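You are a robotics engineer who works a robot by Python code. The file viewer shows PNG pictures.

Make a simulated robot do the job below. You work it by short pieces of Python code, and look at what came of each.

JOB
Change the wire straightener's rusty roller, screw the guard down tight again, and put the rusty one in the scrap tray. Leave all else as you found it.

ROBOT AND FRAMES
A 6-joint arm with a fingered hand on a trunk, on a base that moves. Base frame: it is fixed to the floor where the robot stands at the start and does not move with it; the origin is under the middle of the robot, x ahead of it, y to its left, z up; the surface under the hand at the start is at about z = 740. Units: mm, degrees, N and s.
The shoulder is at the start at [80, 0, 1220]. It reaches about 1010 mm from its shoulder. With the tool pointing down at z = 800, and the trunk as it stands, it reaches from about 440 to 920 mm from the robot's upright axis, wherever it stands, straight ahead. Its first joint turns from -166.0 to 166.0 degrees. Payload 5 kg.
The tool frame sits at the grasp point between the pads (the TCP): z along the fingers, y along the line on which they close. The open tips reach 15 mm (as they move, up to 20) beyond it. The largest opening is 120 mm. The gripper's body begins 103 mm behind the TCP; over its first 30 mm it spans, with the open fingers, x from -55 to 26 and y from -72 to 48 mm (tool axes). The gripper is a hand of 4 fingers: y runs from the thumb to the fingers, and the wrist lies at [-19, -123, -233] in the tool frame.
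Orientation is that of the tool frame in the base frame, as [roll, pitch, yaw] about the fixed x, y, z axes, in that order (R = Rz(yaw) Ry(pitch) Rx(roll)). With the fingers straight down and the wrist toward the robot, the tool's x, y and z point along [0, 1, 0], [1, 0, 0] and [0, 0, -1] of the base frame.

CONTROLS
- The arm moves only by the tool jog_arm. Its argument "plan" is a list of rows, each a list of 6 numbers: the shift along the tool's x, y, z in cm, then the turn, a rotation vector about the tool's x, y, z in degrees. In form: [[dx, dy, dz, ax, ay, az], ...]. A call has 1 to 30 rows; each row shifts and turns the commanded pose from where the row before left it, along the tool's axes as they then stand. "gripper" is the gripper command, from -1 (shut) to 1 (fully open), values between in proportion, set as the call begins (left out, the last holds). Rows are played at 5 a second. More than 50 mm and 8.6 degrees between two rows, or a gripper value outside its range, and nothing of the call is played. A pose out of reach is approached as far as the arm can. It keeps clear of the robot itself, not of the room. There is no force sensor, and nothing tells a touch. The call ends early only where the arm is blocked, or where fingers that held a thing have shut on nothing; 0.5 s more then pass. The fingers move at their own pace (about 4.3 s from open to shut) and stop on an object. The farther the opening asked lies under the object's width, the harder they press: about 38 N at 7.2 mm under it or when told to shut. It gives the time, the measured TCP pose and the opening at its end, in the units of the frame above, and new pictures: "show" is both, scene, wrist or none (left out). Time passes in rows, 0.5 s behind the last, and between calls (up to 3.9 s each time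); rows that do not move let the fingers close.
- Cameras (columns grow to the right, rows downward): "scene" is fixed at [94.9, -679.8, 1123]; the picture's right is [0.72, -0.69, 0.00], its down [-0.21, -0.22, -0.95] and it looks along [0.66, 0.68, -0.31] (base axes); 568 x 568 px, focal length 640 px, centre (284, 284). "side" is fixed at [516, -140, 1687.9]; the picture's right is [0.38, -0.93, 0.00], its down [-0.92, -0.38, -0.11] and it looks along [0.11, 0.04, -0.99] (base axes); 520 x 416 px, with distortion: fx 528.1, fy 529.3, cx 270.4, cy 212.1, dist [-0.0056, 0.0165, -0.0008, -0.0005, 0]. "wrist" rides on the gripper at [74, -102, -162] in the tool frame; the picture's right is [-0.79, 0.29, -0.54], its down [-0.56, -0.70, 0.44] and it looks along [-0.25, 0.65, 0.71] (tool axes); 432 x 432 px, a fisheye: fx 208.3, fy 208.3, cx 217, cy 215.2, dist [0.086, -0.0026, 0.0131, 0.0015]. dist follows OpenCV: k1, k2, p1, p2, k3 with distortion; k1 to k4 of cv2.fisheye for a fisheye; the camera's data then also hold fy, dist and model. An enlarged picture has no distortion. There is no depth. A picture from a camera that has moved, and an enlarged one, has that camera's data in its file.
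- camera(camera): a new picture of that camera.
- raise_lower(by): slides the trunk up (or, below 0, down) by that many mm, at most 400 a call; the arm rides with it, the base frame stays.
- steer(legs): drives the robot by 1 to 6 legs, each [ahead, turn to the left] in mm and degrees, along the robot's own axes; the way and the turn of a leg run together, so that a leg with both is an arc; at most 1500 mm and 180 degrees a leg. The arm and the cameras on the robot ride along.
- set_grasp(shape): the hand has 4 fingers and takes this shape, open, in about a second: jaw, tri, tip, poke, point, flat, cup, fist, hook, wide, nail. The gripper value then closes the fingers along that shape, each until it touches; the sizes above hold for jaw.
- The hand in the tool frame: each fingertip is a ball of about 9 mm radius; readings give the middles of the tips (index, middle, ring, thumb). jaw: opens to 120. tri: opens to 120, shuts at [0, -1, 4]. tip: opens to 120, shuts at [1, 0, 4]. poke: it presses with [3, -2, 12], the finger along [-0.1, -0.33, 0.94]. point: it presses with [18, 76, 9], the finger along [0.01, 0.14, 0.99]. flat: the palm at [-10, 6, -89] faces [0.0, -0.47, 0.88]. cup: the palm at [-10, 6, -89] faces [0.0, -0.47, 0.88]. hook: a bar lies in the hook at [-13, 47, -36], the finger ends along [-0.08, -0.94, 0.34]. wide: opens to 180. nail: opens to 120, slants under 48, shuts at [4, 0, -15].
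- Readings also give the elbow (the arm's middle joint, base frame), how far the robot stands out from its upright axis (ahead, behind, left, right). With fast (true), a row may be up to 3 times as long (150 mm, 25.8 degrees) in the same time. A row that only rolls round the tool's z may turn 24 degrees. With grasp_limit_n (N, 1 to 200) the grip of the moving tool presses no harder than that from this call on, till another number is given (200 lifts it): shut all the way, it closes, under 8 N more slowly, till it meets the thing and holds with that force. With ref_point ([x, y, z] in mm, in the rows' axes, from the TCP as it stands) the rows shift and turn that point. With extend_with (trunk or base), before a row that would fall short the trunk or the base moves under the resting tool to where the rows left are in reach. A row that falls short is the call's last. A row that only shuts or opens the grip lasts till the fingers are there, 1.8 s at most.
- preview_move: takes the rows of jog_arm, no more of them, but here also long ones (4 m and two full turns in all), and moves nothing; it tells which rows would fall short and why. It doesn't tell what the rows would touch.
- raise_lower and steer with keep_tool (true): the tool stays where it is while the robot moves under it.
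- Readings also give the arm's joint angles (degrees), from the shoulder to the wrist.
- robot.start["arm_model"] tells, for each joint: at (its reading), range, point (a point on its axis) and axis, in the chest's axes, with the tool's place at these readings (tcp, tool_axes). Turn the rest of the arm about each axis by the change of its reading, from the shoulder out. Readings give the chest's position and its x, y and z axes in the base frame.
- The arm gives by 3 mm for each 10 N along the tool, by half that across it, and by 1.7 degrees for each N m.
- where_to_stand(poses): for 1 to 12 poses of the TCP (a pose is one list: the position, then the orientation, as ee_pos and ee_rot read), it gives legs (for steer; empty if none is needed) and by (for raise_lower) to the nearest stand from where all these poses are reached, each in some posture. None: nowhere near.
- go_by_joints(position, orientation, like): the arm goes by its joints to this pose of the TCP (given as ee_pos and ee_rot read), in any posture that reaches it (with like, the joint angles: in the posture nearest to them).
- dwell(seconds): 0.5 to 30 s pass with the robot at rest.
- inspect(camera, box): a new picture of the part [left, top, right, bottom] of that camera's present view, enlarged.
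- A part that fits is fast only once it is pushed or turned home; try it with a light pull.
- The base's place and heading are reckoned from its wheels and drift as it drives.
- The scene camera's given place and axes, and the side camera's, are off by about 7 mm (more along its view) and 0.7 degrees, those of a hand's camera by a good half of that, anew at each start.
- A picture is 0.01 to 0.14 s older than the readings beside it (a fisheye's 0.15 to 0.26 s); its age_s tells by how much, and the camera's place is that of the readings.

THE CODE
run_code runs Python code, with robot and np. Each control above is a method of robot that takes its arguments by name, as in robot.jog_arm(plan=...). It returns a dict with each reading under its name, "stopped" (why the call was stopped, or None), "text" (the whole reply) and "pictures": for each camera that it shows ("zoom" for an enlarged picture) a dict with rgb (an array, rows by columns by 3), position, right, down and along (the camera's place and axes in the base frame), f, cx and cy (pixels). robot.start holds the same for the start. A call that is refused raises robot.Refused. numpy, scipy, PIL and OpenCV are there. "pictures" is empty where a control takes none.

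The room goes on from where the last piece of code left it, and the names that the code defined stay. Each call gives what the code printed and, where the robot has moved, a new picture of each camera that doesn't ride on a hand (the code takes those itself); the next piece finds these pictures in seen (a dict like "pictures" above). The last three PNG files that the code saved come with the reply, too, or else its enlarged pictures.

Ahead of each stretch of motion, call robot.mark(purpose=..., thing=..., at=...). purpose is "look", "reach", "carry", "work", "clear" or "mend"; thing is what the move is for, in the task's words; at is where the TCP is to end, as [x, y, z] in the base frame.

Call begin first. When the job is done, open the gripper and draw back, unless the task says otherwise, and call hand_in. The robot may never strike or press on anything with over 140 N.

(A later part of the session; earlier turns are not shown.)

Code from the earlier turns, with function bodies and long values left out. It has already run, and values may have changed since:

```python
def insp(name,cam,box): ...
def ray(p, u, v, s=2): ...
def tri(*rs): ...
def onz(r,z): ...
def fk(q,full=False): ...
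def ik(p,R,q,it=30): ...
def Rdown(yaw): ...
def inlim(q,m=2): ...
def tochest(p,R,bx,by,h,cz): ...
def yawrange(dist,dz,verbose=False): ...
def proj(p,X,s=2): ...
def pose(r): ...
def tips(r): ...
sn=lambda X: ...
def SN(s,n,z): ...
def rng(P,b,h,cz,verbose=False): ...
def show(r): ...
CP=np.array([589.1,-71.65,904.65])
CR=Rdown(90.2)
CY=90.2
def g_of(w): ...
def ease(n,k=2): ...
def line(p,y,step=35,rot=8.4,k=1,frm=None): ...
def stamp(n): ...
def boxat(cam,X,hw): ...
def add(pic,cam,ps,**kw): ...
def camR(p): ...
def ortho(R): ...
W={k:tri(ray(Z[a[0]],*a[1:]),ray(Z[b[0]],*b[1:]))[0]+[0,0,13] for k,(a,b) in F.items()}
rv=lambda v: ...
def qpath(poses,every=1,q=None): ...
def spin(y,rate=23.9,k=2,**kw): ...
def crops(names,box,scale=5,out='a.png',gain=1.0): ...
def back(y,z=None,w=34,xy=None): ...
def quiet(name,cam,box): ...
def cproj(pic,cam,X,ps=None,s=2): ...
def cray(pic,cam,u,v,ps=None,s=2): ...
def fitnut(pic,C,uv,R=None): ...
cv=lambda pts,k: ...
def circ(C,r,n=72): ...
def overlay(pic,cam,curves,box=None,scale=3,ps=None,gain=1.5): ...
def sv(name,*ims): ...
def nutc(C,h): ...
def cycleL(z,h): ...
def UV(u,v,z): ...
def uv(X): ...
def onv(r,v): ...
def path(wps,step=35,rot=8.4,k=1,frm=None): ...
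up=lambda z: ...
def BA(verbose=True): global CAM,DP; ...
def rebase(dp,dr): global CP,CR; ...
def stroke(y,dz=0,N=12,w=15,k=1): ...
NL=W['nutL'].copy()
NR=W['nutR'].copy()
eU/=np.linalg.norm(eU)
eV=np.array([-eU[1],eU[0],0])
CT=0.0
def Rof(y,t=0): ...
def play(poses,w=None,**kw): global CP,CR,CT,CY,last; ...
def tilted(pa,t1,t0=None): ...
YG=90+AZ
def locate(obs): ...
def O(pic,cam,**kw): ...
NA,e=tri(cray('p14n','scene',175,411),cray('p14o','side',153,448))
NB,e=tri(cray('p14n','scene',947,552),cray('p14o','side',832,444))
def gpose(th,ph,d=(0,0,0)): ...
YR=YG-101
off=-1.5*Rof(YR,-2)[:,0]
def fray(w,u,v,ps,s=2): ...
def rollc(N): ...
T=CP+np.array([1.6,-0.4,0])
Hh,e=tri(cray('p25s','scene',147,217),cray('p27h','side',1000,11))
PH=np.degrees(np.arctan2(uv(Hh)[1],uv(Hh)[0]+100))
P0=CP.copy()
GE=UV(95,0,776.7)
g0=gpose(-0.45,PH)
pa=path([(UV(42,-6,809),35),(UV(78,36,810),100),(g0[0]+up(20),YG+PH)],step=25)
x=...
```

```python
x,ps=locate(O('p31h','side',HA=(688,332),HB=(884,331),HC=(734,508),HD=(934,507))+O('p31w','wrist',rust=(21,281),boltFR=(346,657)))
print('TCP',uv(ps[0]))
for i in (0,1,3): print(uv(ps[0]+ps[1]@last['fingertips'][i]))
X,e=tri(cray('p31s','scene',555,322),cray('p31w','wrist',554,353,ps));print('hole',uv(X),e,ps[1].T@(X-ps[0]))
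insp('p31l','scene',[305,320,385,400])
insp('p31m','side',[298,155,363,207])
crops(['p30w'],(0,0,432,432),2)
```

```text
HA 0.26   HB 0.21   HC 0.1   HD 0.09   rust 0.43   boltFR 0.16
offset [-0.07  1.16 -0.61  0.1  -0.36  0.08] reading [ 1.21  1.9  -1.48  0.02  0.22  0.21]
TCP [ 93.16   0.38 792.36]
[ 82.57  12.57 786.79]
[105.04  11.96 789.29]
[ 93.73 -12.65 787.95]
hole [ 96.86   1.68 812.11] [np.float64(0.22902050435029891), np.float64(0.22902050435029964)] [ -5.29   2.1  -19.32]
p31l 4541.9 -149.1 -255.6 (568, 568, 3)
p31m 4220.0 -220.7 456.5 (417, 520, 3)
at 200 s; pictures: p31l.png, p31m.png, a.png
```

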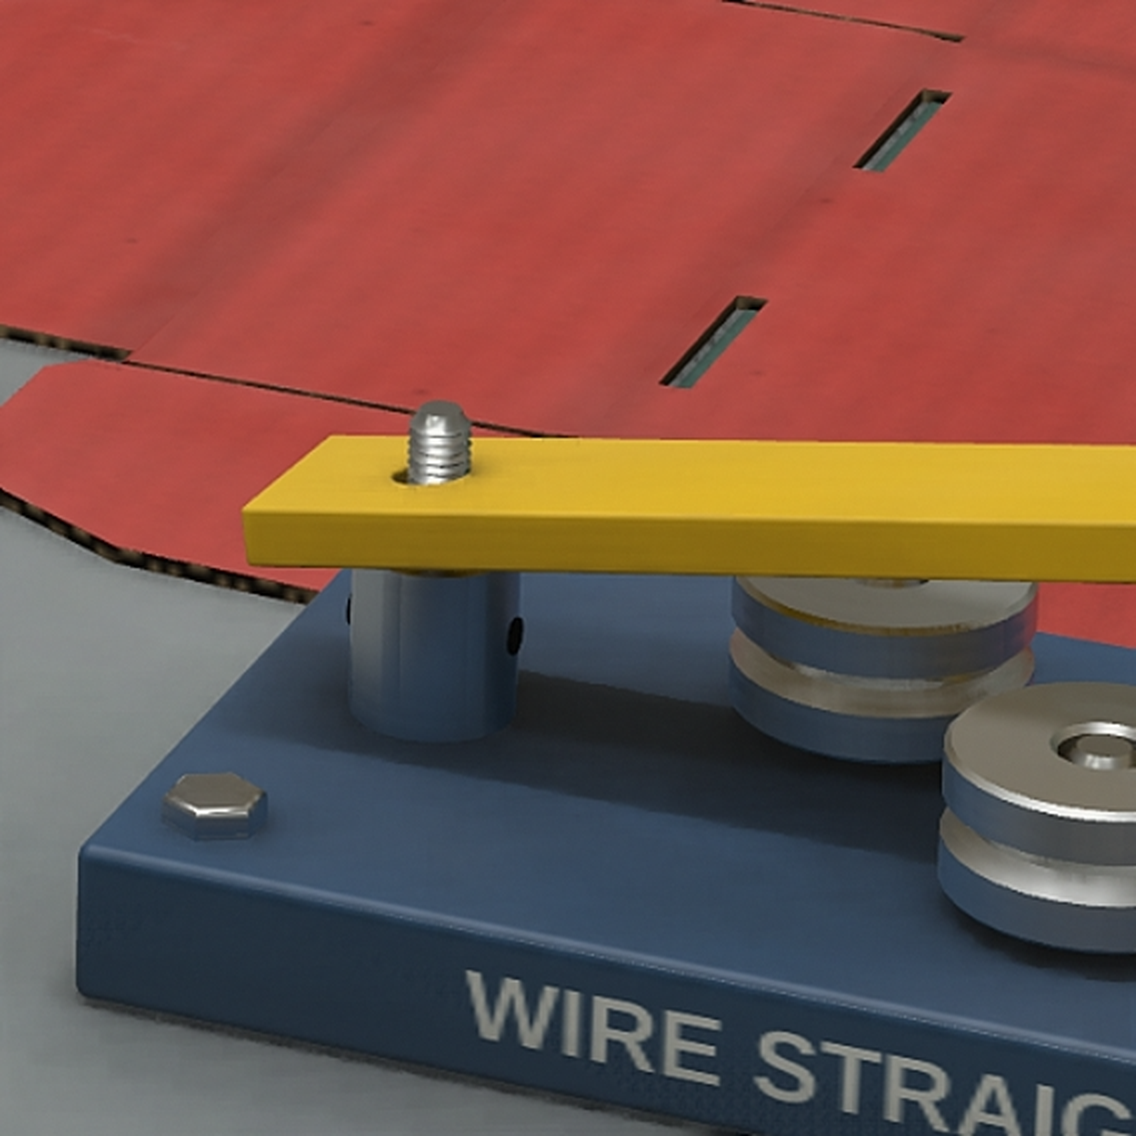

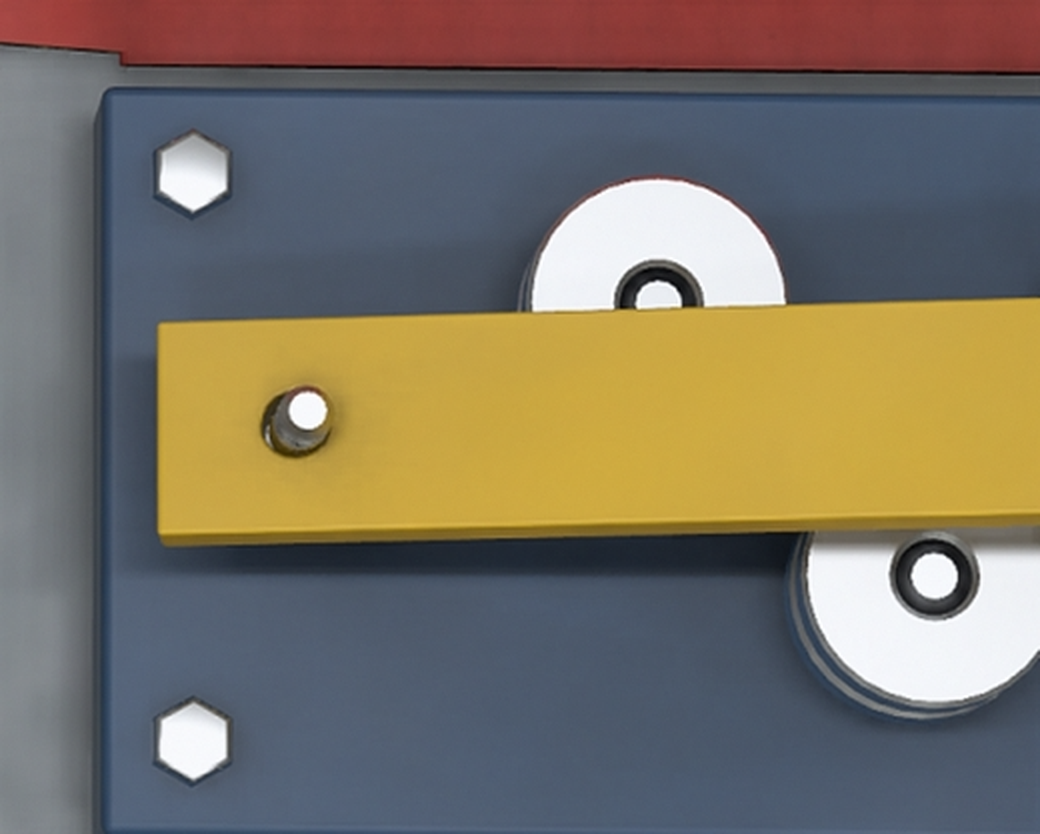

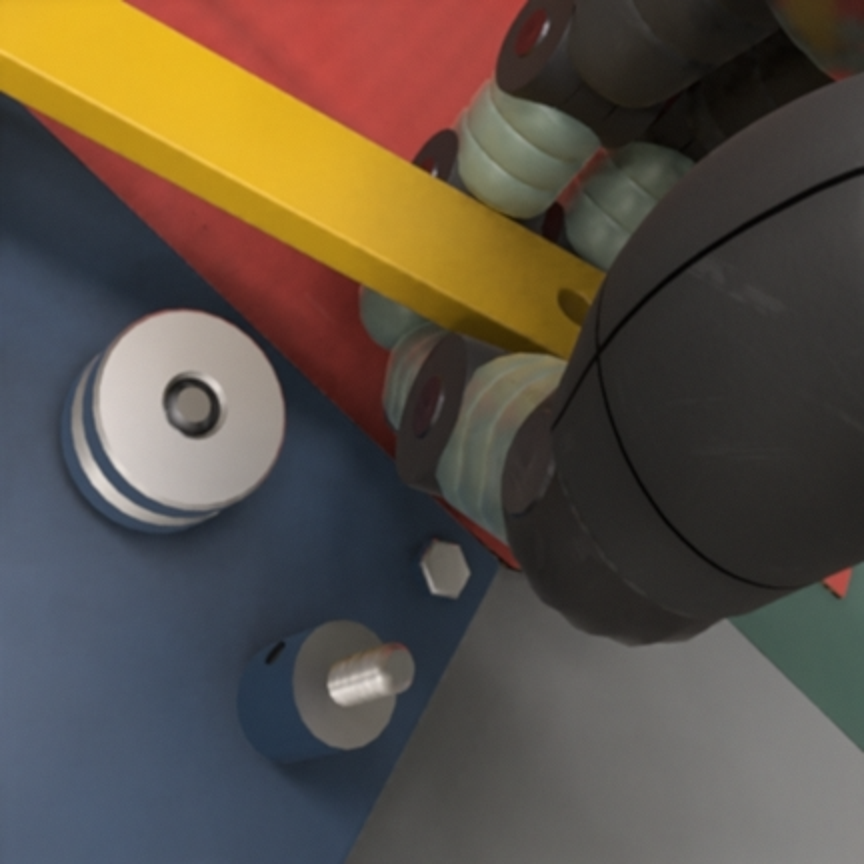

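```python
robot.mark(purpose='mend',thing="guard: let it settle onto the right stud",at=[float(v) for v in CP])
g=gpose(4.6,0)
play([g,g],w=18)
insp('p32w','wrist',[150,195,280,325])
insp('p32s','scene',[445,330,535,420])
insp('p32h','side',[395,140,485,212])
```

```text
t 201.3 cmd [ 766.49 -333.4   792.98] 112.3 err [ 1.41  1.9  -1.48] [ 0.   -0.    0.22] open 16.2 tips [[11.1, 17.3, 5.4], [-11.2, 16.8, 4.5], [-1.3, -17.8, 2.8]] q [-51.0, -3.2, 0.0, 93.1, 14.1, -53.0, -29.9] cz 1469.2
p32w 627.1 222.8 64.3 (432, 432, 3)
p32s 4037.3 -1016.1 -290.3 (568, 568, 3)
p32h 3042.8 -718.1 415.7 (417, 520, 3)
at 201 s; pictures: scene, side, p32w.png, p32s.png, p32h.png
```

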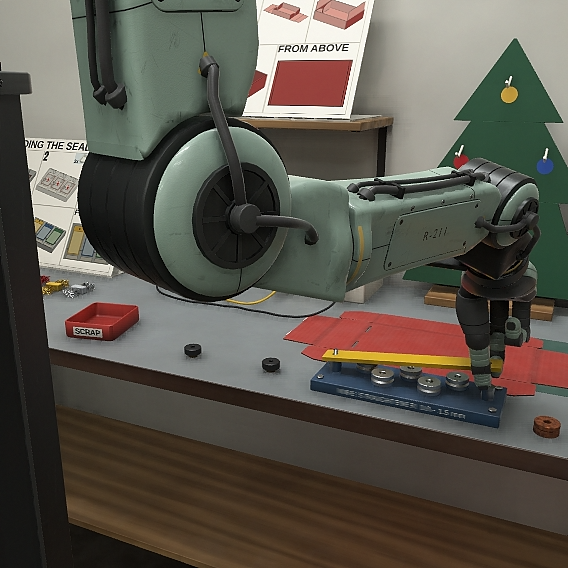

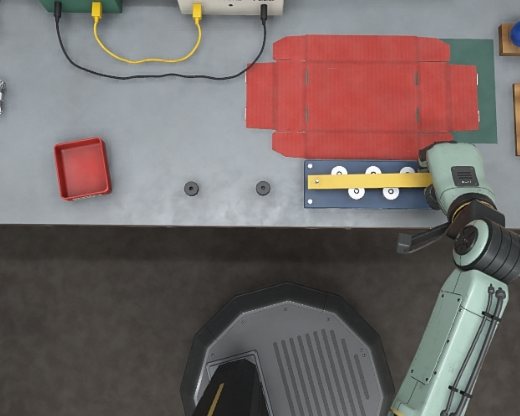

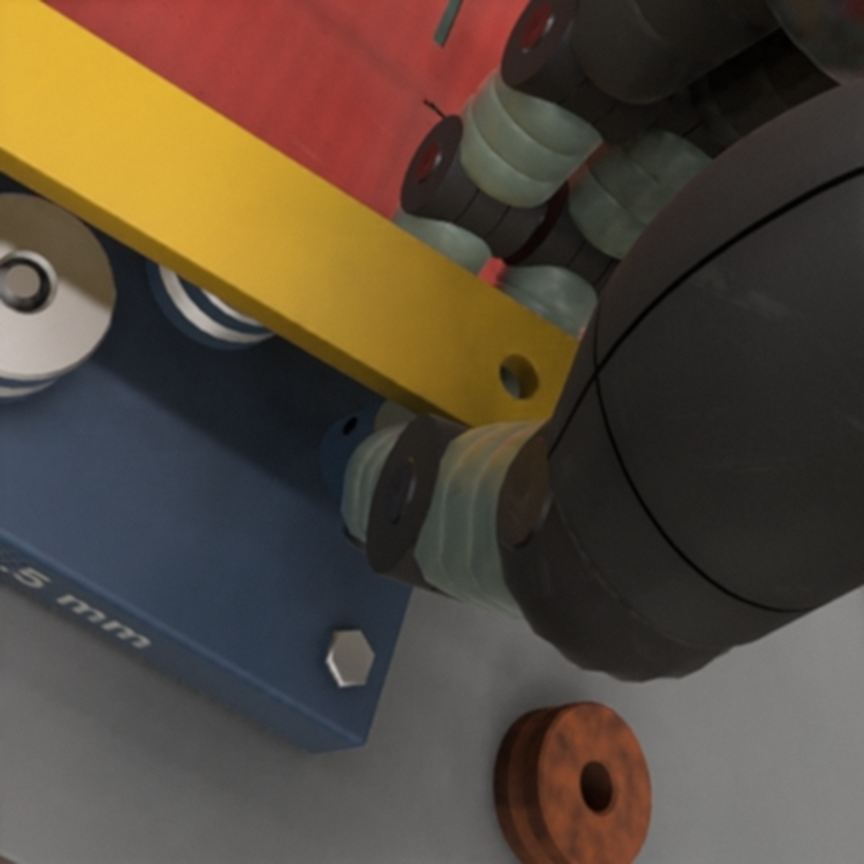

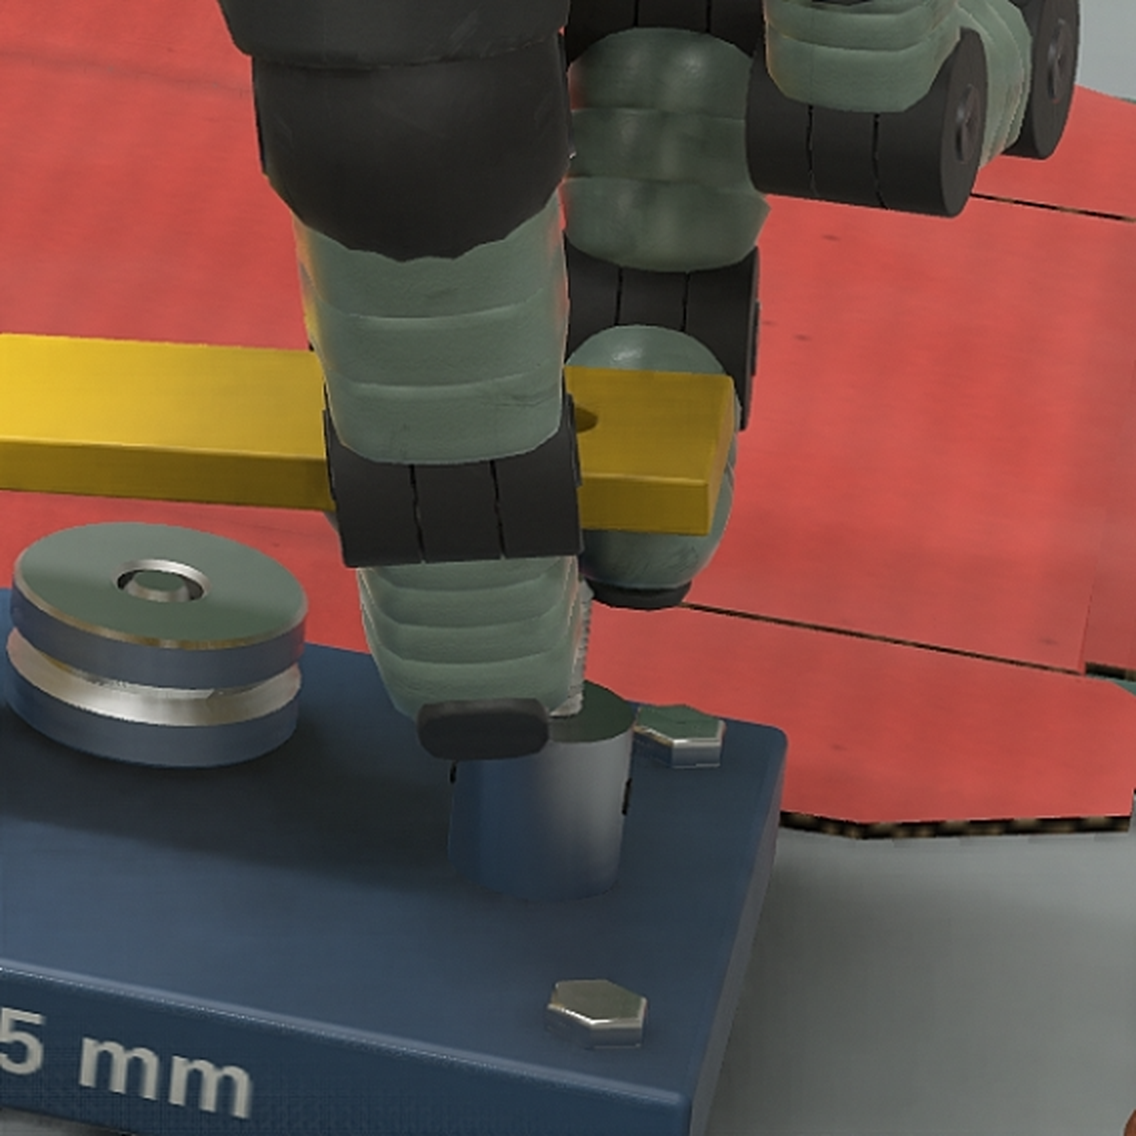

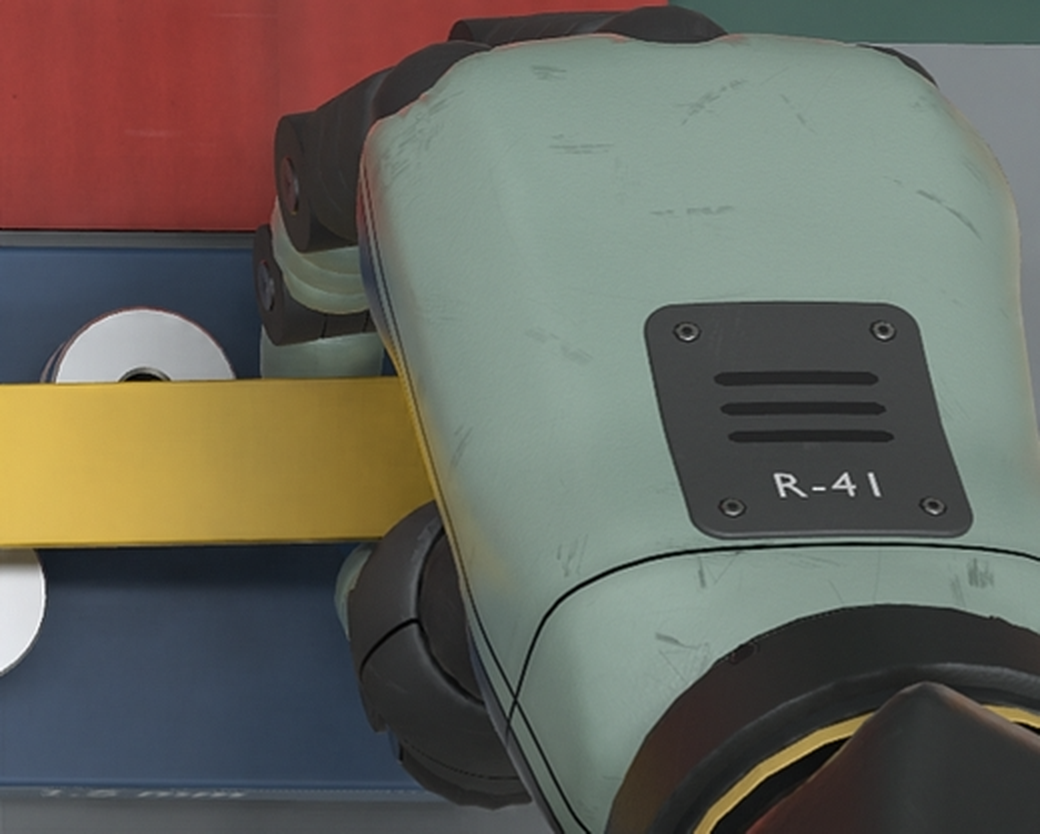

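```python
x,ps=locate(O('p32h','side',HA=(688,330),HB=(884,329),HC=(734,507),HD=(934,506))+O('p32w','wrist',rust=(24,282),boltFR=(351,658)))
print('TCP',uv(ps[0]))
X,e=tri(cray('p32s','scene',559,417),cray('p32w','wrist',519,376,ps));print('hole',uv(X),e,ps[1].T@(X-ps[0]))
# guard model through the left stud and this hole
L=UV(-100.3,0,779.2);a=(X-L)/np.linalg.norm(X-L);b=np.cross([0,0,1],a);b/=np.linalg.norm(b);n=np.cross(a,b);print(np.linalg.norm(X-L))
def gbox(X,a,b,n):
    top=np.array([X-215*a-12*b,X+15*a-12*b,X+15*a+12*b,X-215*a+12*b,X-215*a-12*b]);return [top,top-6*n]
sv('a.png',overlay('p32h','side',gbox(X,a,b,n),(0,100,260,330),3),overlay('p32s','scene',gbox(X,a,b,n),(120,130,400,360),3))
```

```text
HA 0.12   HB 0.04   HC 0.14   HD 0.08   rust 0.32   boltFR 0.2
offset [ 0.09  1.44 -1.36  0.25 -0.29  0.09] reading [ 1.41  1.9  -1.48  0.   -0.    0.22]
TCP [ 92.96   0.63 791.62]
hole [ 98.02   1.82 802.13] [np.float64(0.033102979365153225), np.float64(0.033102979364865004)] [ -5.87   1.6  -10.03]
199.6542074445436
at 201 s; pictures: a.png
```

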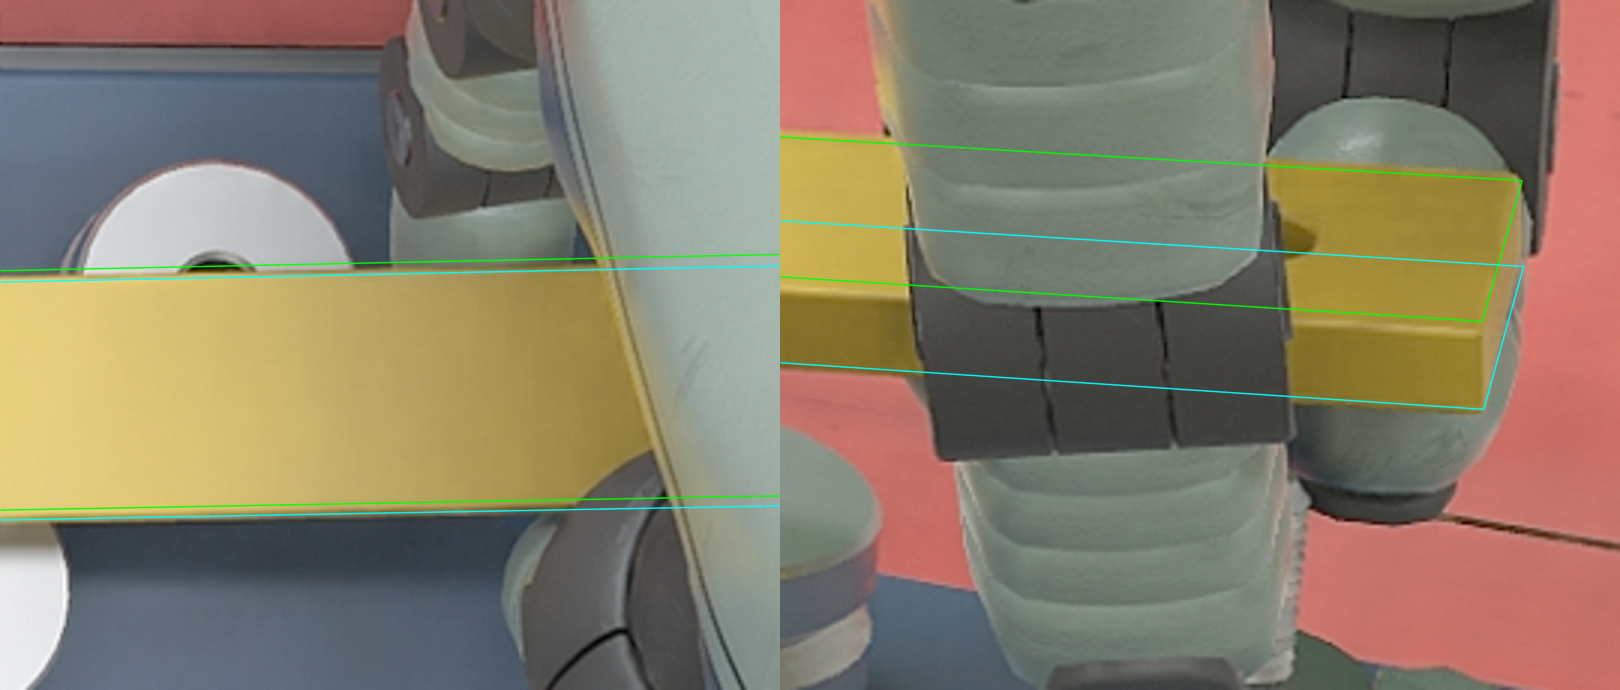

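```python
robot.mark(purpose='work',thing="guard: lower it onto the right stud",at=[float(v) for v in gpose(0.6,0)[0]])
dd=-1.4*eV+0.5*eU
play([gpose(t,0,dd) for t in (4.2,3.3,2.4,1.7,1.1,0.6)])
insp('p33w','wrist',[150,195,280,325])
insp('p33s','scene',[445,330,535,420])
```

```text
t 202.8 cmd [ 765.65 -335.05  778.83] 112.3 err [-0.35  0.85  0.17] [ 0.04 -0.09  0.22] open 16.3 tips [[11.1, 17.3, 5.4], [-11.2, 16.8, 4.5], [-1.3, -17.8, 2.8]] q [-48.4, -2.1, 0.0, 89.5, 19.8, -53.0, -33.5] cz 1469.2
p33w 627.1 222.8 64.3 (432, 432, 3)
p33s 4037.3 -1016.1 -290.3 (568, 568, 3)
at 203 s; pictures: scene, side, p33w.png, p33s.png
```

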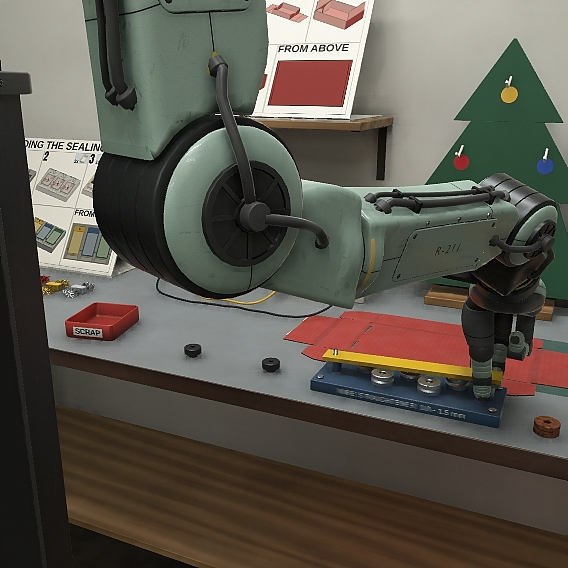

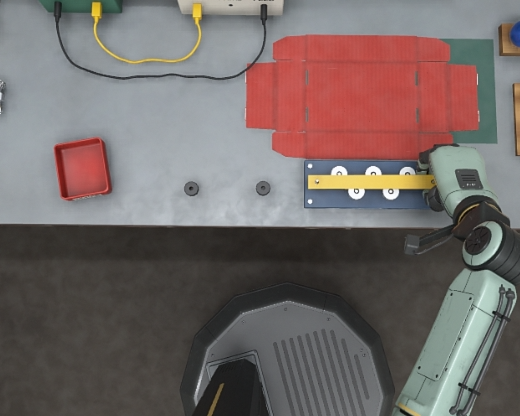

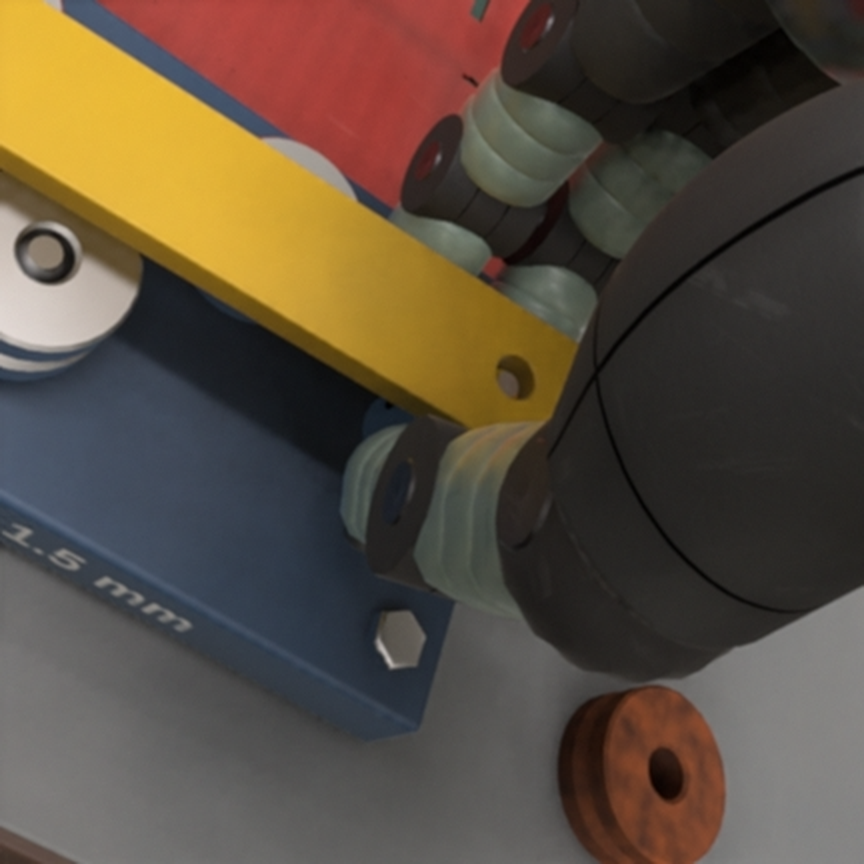

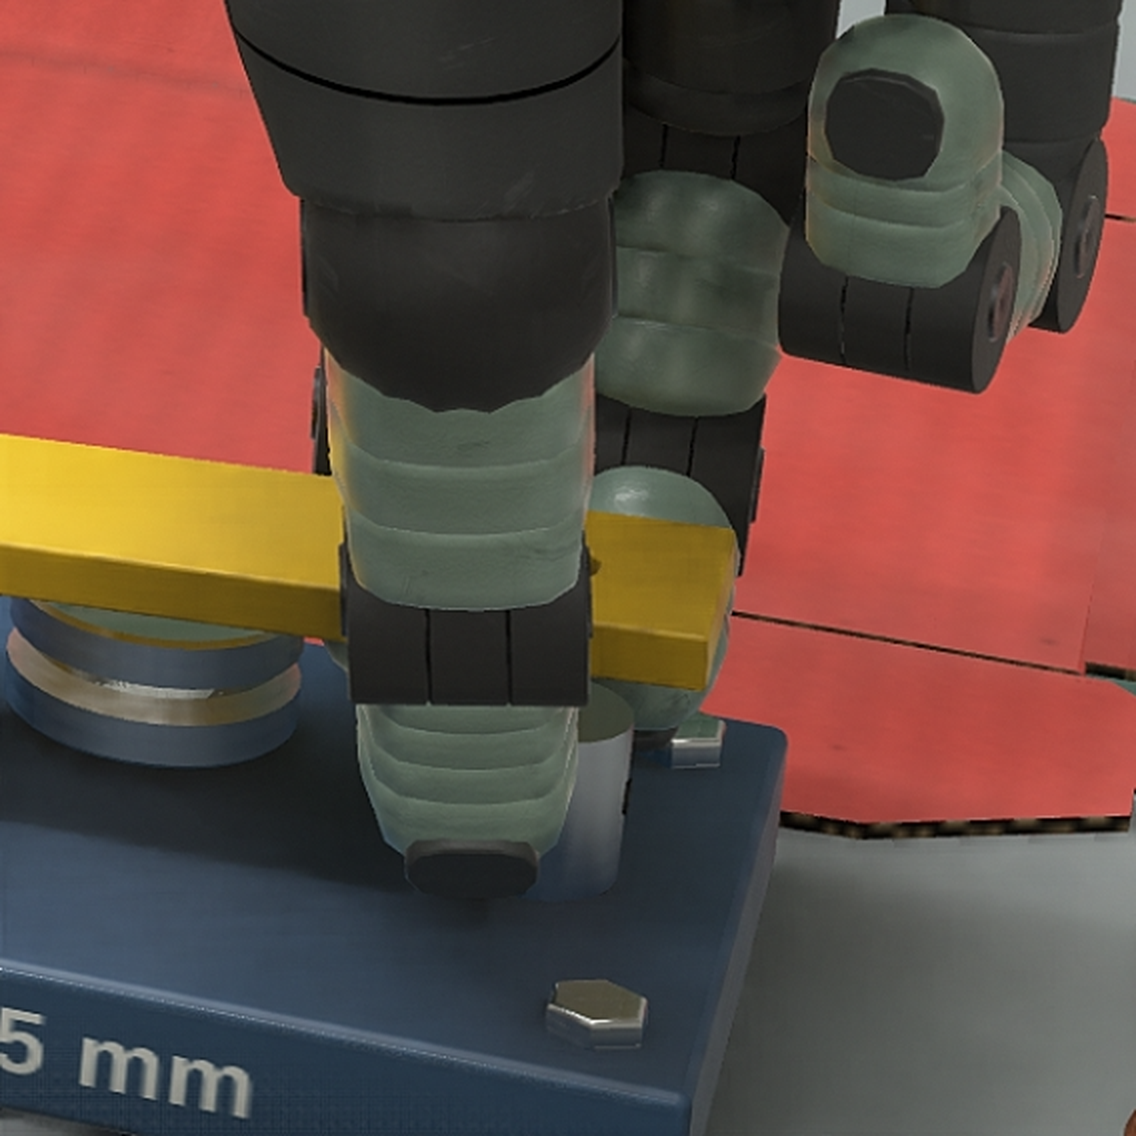

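```python
g=gpose(0,0,dd)
robot.mark(purpose='clear',thing="guard",at=[float(v) for v in g[0]+up(30)])
play([gpose(0.3,0,dd),g,g,g]+[(g[0]+up(z),YG,-2) for z in (5,16,30)],w=36)
insp('p34s','scene',[305,290,525,450])
insp('p34w','wrist',[150,195,280,325])
```

```text
t 204.6 cmd [ 765.66 -335.07  806.7 ] 112.3 err [-0.76 -1.43 -1.5 ] [-0.11  0.28  0.22] open 36.8 tips [[10.9, 26.7, 4.9], [-11.4, 27.1, 4.2], [0.4, -27.6, 2.7]] q [-47.8, -2.4, 0.0, 94.3, 19.4, -57.8, -32.1] cz 1469.2
p34s 1651.6 -54.2 62.0 (568, 568, 3)
p34w 627.1 222.8 64.3 (432, 432, 3)
at 205 s; pictures: scene, side, p34s.png, p34w.png
```

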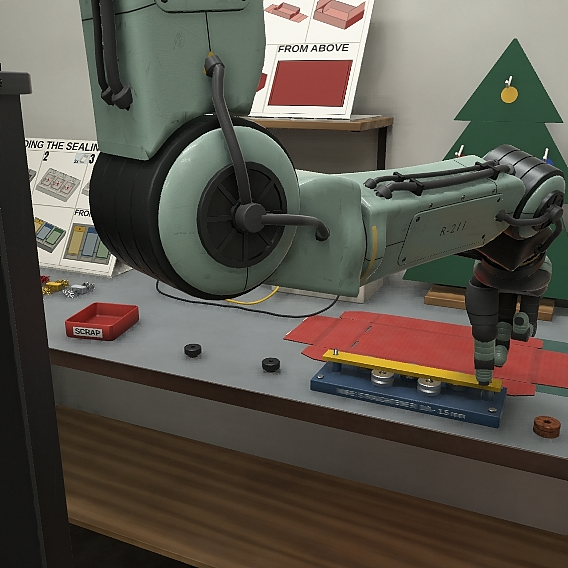

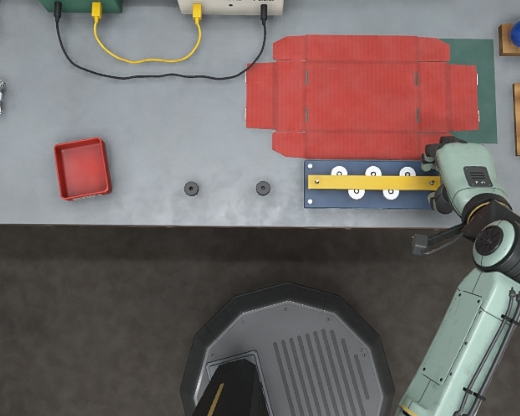

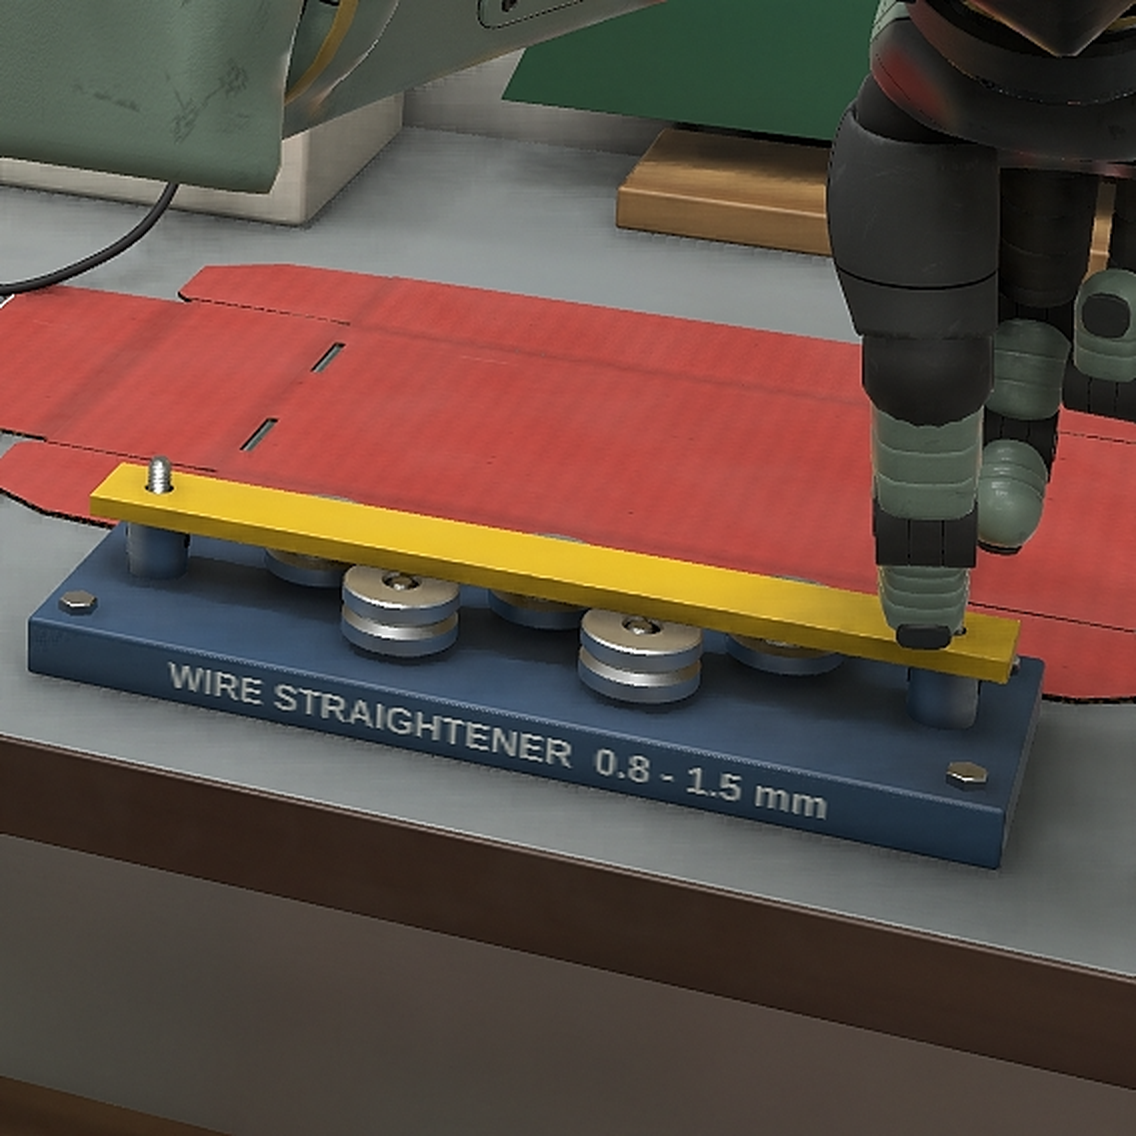

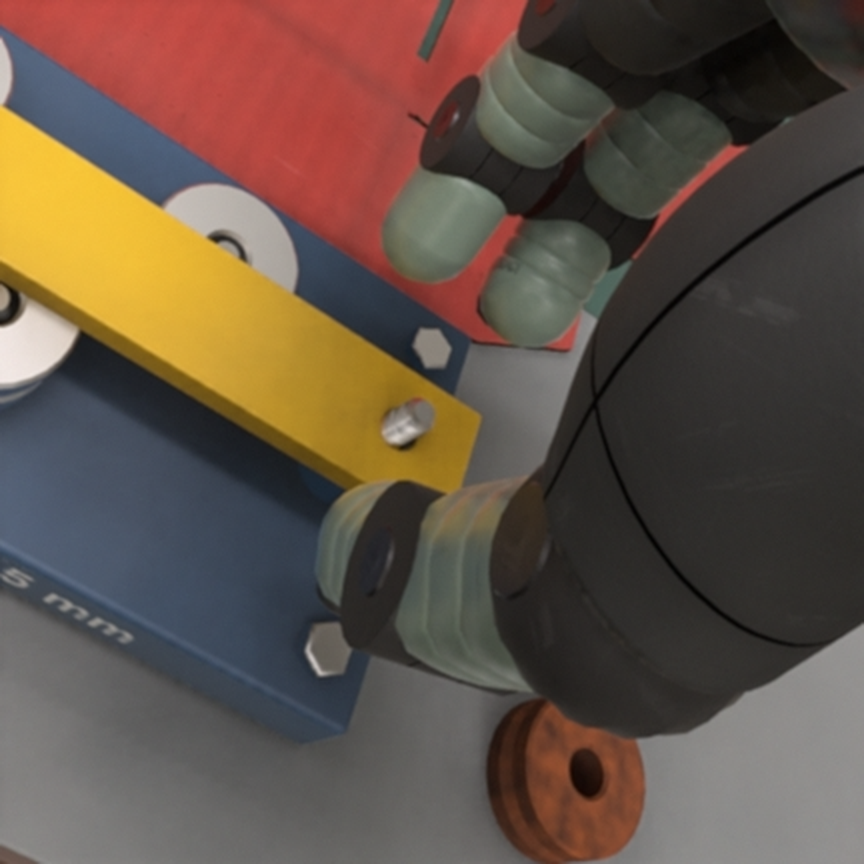

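```python
rebase([-0.3,-0.3,-0.7],[0,0.1,0.15])
YA=208.7;GA=np.r_[NA[:2],755.0]
robot.mark(purpose='reach',thing="guard's left thumb nut",at=[float(v) for v in GA])
pa=tilted(path([(UV(50,-2,818),122),(UV(-150,-7,818),165),(UV(-290,-10,795),200),(GA+up(18),YA)],step=35),0)
qpath([p[:2] for p in pa],4)
play(pa,w=36)
insp('p35s','scene',boxat('scene',CP+[0,0,-20],40))
insp('p35h','side',boxat('side',CP+CR@[-15,-15,-150],30))
insp('p35w','wrist',[160,205,260,305])
```

```text
[ 759.38 -320.83  811.44] 116 [-49.68  -1.84   0.    95.58  18.79 -61.45 -32.27] True
[ 706.95 -199.42  818.  ] 144 [-62.53  -2.11   0.    96.97  26.28 -68.27 -47.12] True
[653.27 -77.68 816.37] 173 [-77.37   3.83   0.    89.98  32.   -74.68 -61.44] True
[604.26  35.68 783.74] 205 [-90.88  17.48   0.    66.25  36.93 -76.79 -82.81] True
[599.35  47.4  773.  ] 209 [-92.22  19.94   0.    60.7   37.52 -75.66 -86.56] True
t 207.9 cmd [599.35  47.4  773.  ] 208.7 err [ 1.05  0.   -1.9 ] [-0.23  0.21  0.2 ] open 36.8 tips [[10.9, 26.7, 4.9], [-11.4, 27.1, 4.2], [0.4, -27.6, 2.7]] q [-92.3, 20.5, 0.0, 59.5, 37.5, -75.4, -87.0] cz 1469.2
p35s 4541.9 972.7 -106.5 (568, 568, 3)
p35h 4579.0 1017.4 658.9 (417, 520, 3)
p35w 843.9 246.9 42.4 (432, 432, 3)
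at 208 s; pictures: scene, side, p35s.png, p35h.png, p35w.png
```

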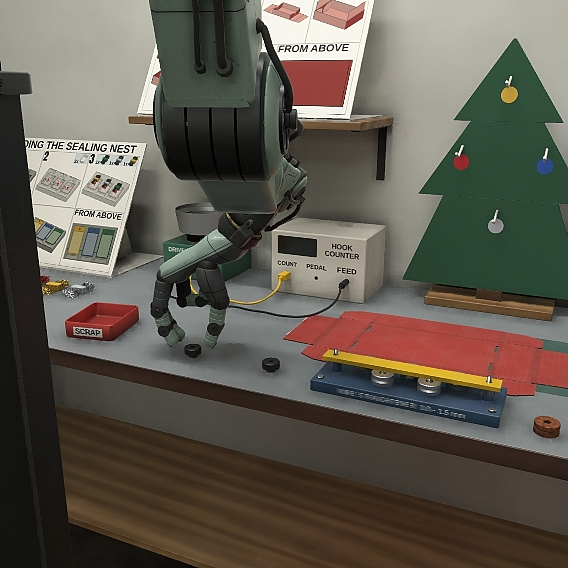

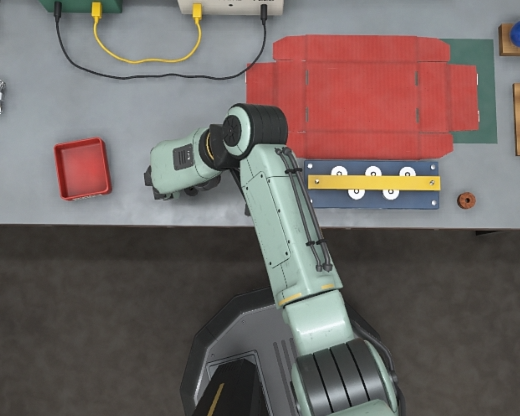

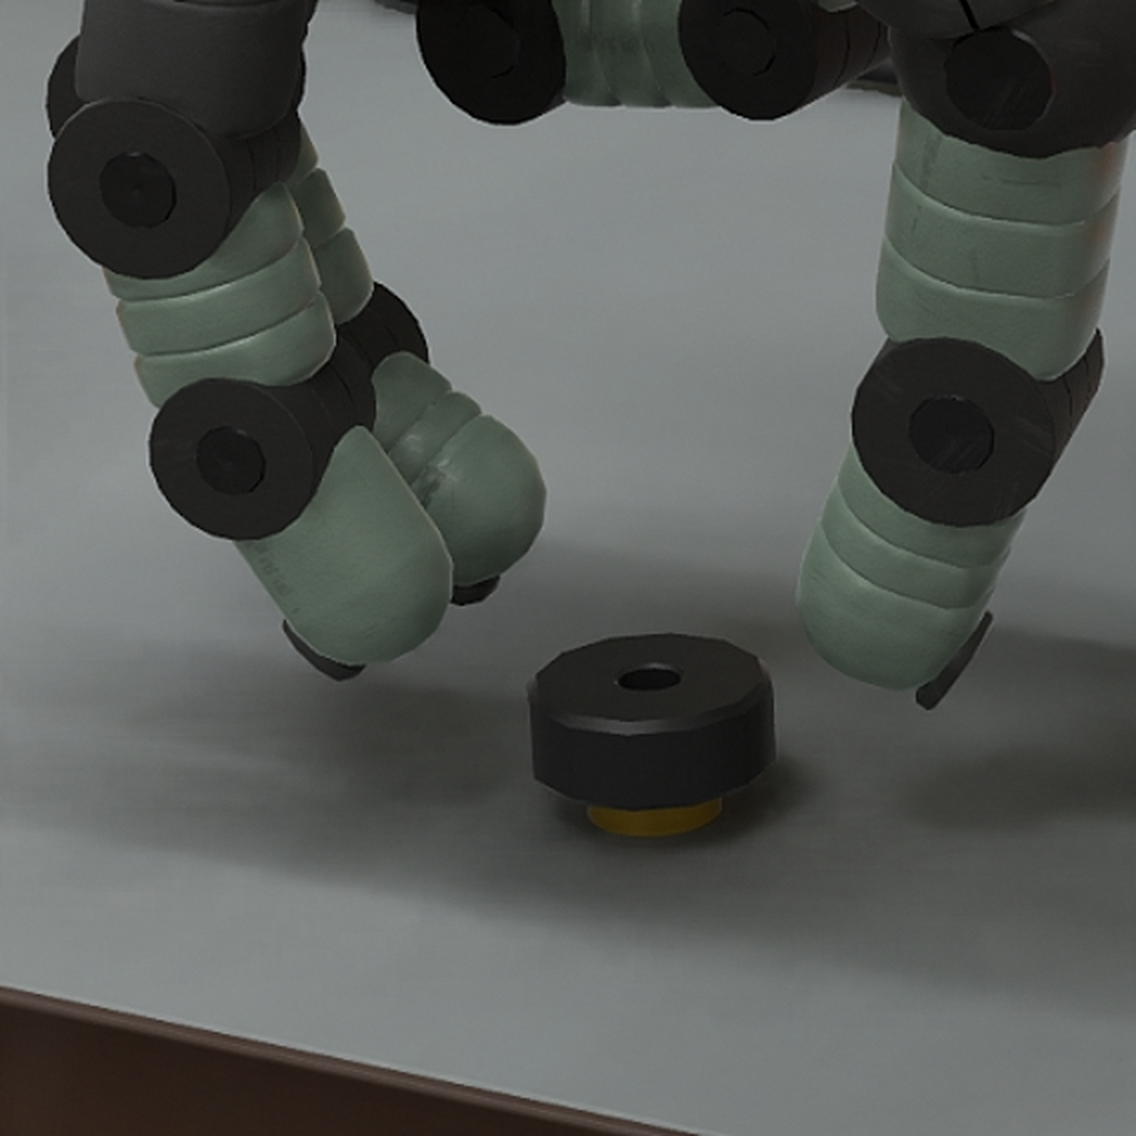

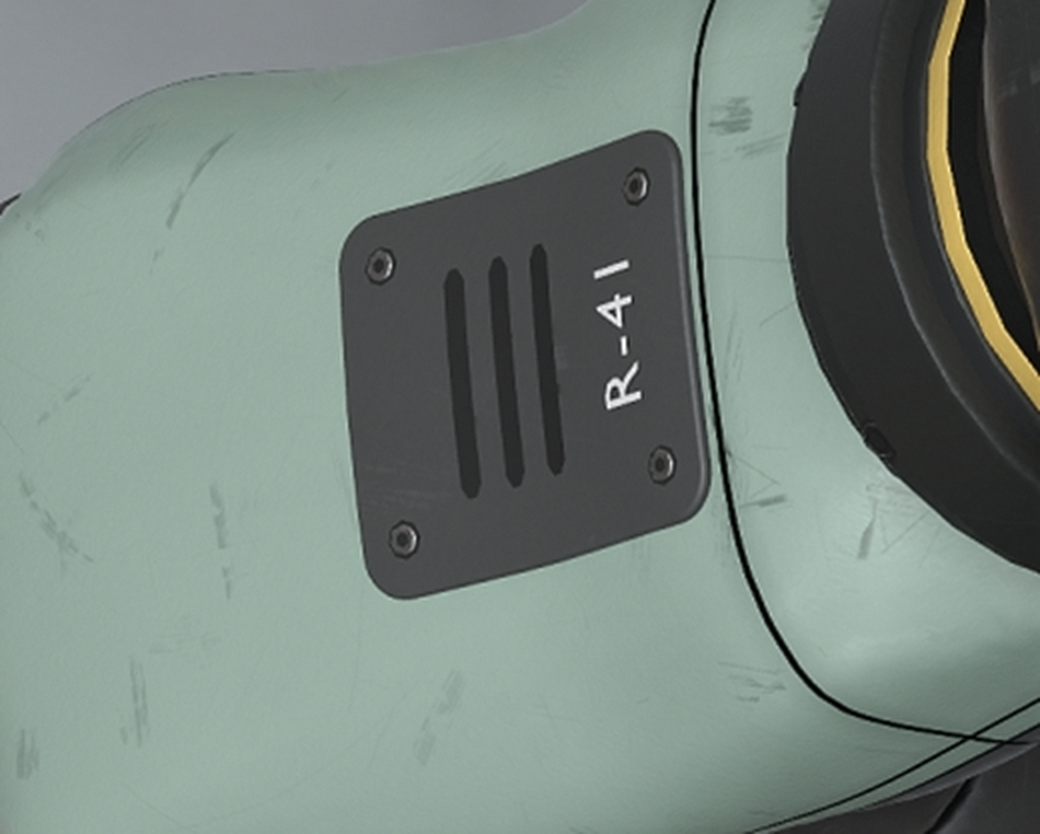

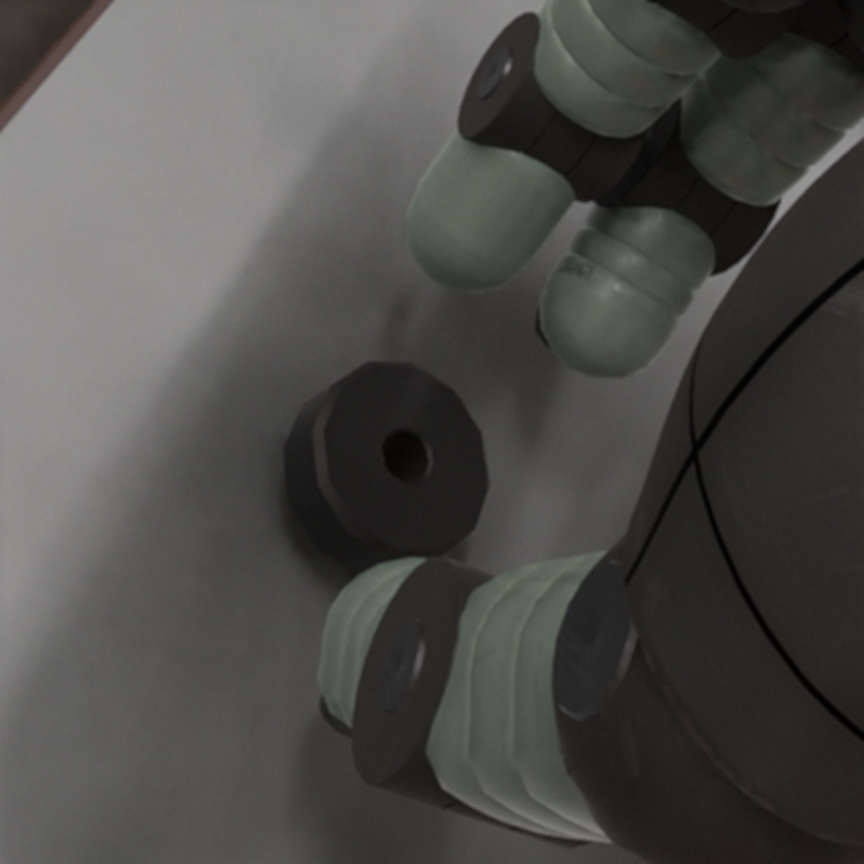

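```python
W['nA']=NA;W['nB']=NB
x,ps=locate(O('p35h','side',HA=(403,539),HB=(380,265),HC=(661,464),HD=(636,186))+O('p35w','wrist',nA=(408,456))+O('p35s','scene',T0=(371,578),T1=(464,504),T3=(886,600)))
rebase(x[:3],0.4*x[3:])
play([(GA+up(z),YA) for z in (13,6,2,0)],w=33)
play([(GA,YA)],w=15,grasp_limit_n=12)
quiet('p36w','wrist',[160,205,260,305])
assert 15.5<last['opening']<25
HV=np.r_[NL[:2],805.5];YL=276
robot.mark(purpose='carry',thing="guard's left thumb nut",at=[float(NL[0]),float(NL[1]),798.0])
pa=[(GA+up(z),YA) for z in (3,11)]
pa+=path([(UV(-295,-9,790),218),(UV(-160,-3,812),255),(UV(-106,0,810),273),(HV+up(2),YL)],step=30,frm=pa[-1])+[(HV,YL)]
play(pa)
insp('p37s','scene',[300,305,380,385])
insp('p37h','side',boxat('side',CP+CR@[-15,-15,-150],30))
insp('p37w','wrist',[160,205,260,305])
```

```text
HA 0.18   HB 0.15   HC 0.03   HD 0.12   nA 0.78   T0 0.68   T1 1.31   T3 2.15
offset [ 2.08  1.81 -2.66  0.06 -0.17  0.16] reading [ 1.05  0.   -1.9  -0.23  0.21  0.2 ]
t 209.0 cmd [599.35  47.4  755.  ] 208.7 err [-0.35  0.5   0.3 ] [-0.1   0.18  0.1 ] open 31.0 tips [[11.2, 25.6, 4.8], [-10.8, 25.7, 5.1], [0.7, -26.7, 4.3]] q [-92.3, 21.1, 0.0, 56.0, 38.2, -73.0, -88.8] cz 1469.2
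t 210.3 cmd [599.35  47.4  755.  ] 208.7 err [-0.25  0.4   0.1 ] [-0.1   0.18  0.1 ] open 18.4 tips [[12.3, 17.0, 4.8], [-11.2, 16.4, 3.3], [-1.1, -19.6, 3.7]] q [-92.3, 21.0, 0.0, 56.1, 38.2, -73.0, -88.7] cz 1469.2
t 213.5 cmd [ 692.85 -153.64  805.5 ] 276 err [-0.05 -0.86  0.2 ] [ 0.01 -0.1  -0.1 ] open 18.7 tips [[12.3, 17.0, 4.8], [-10.8, 16.5, 3.3], [0.0, -19.9, 3.0]] q [-78.0, 33.5, 0.0, 43.9, 12.8, -112.2, -158.9] cz 1469.2
p37s 4541.9 -113.6 -149.1 (568, 568, 3)
p37h 4572.6 -160.9 779.6 (417, 520, 3)
p37w 843.9 246.9 42.4 (432, 432, 3)
at 214 s; pictures: scene, side, p37s.png, p37h.png, p37w.png
```

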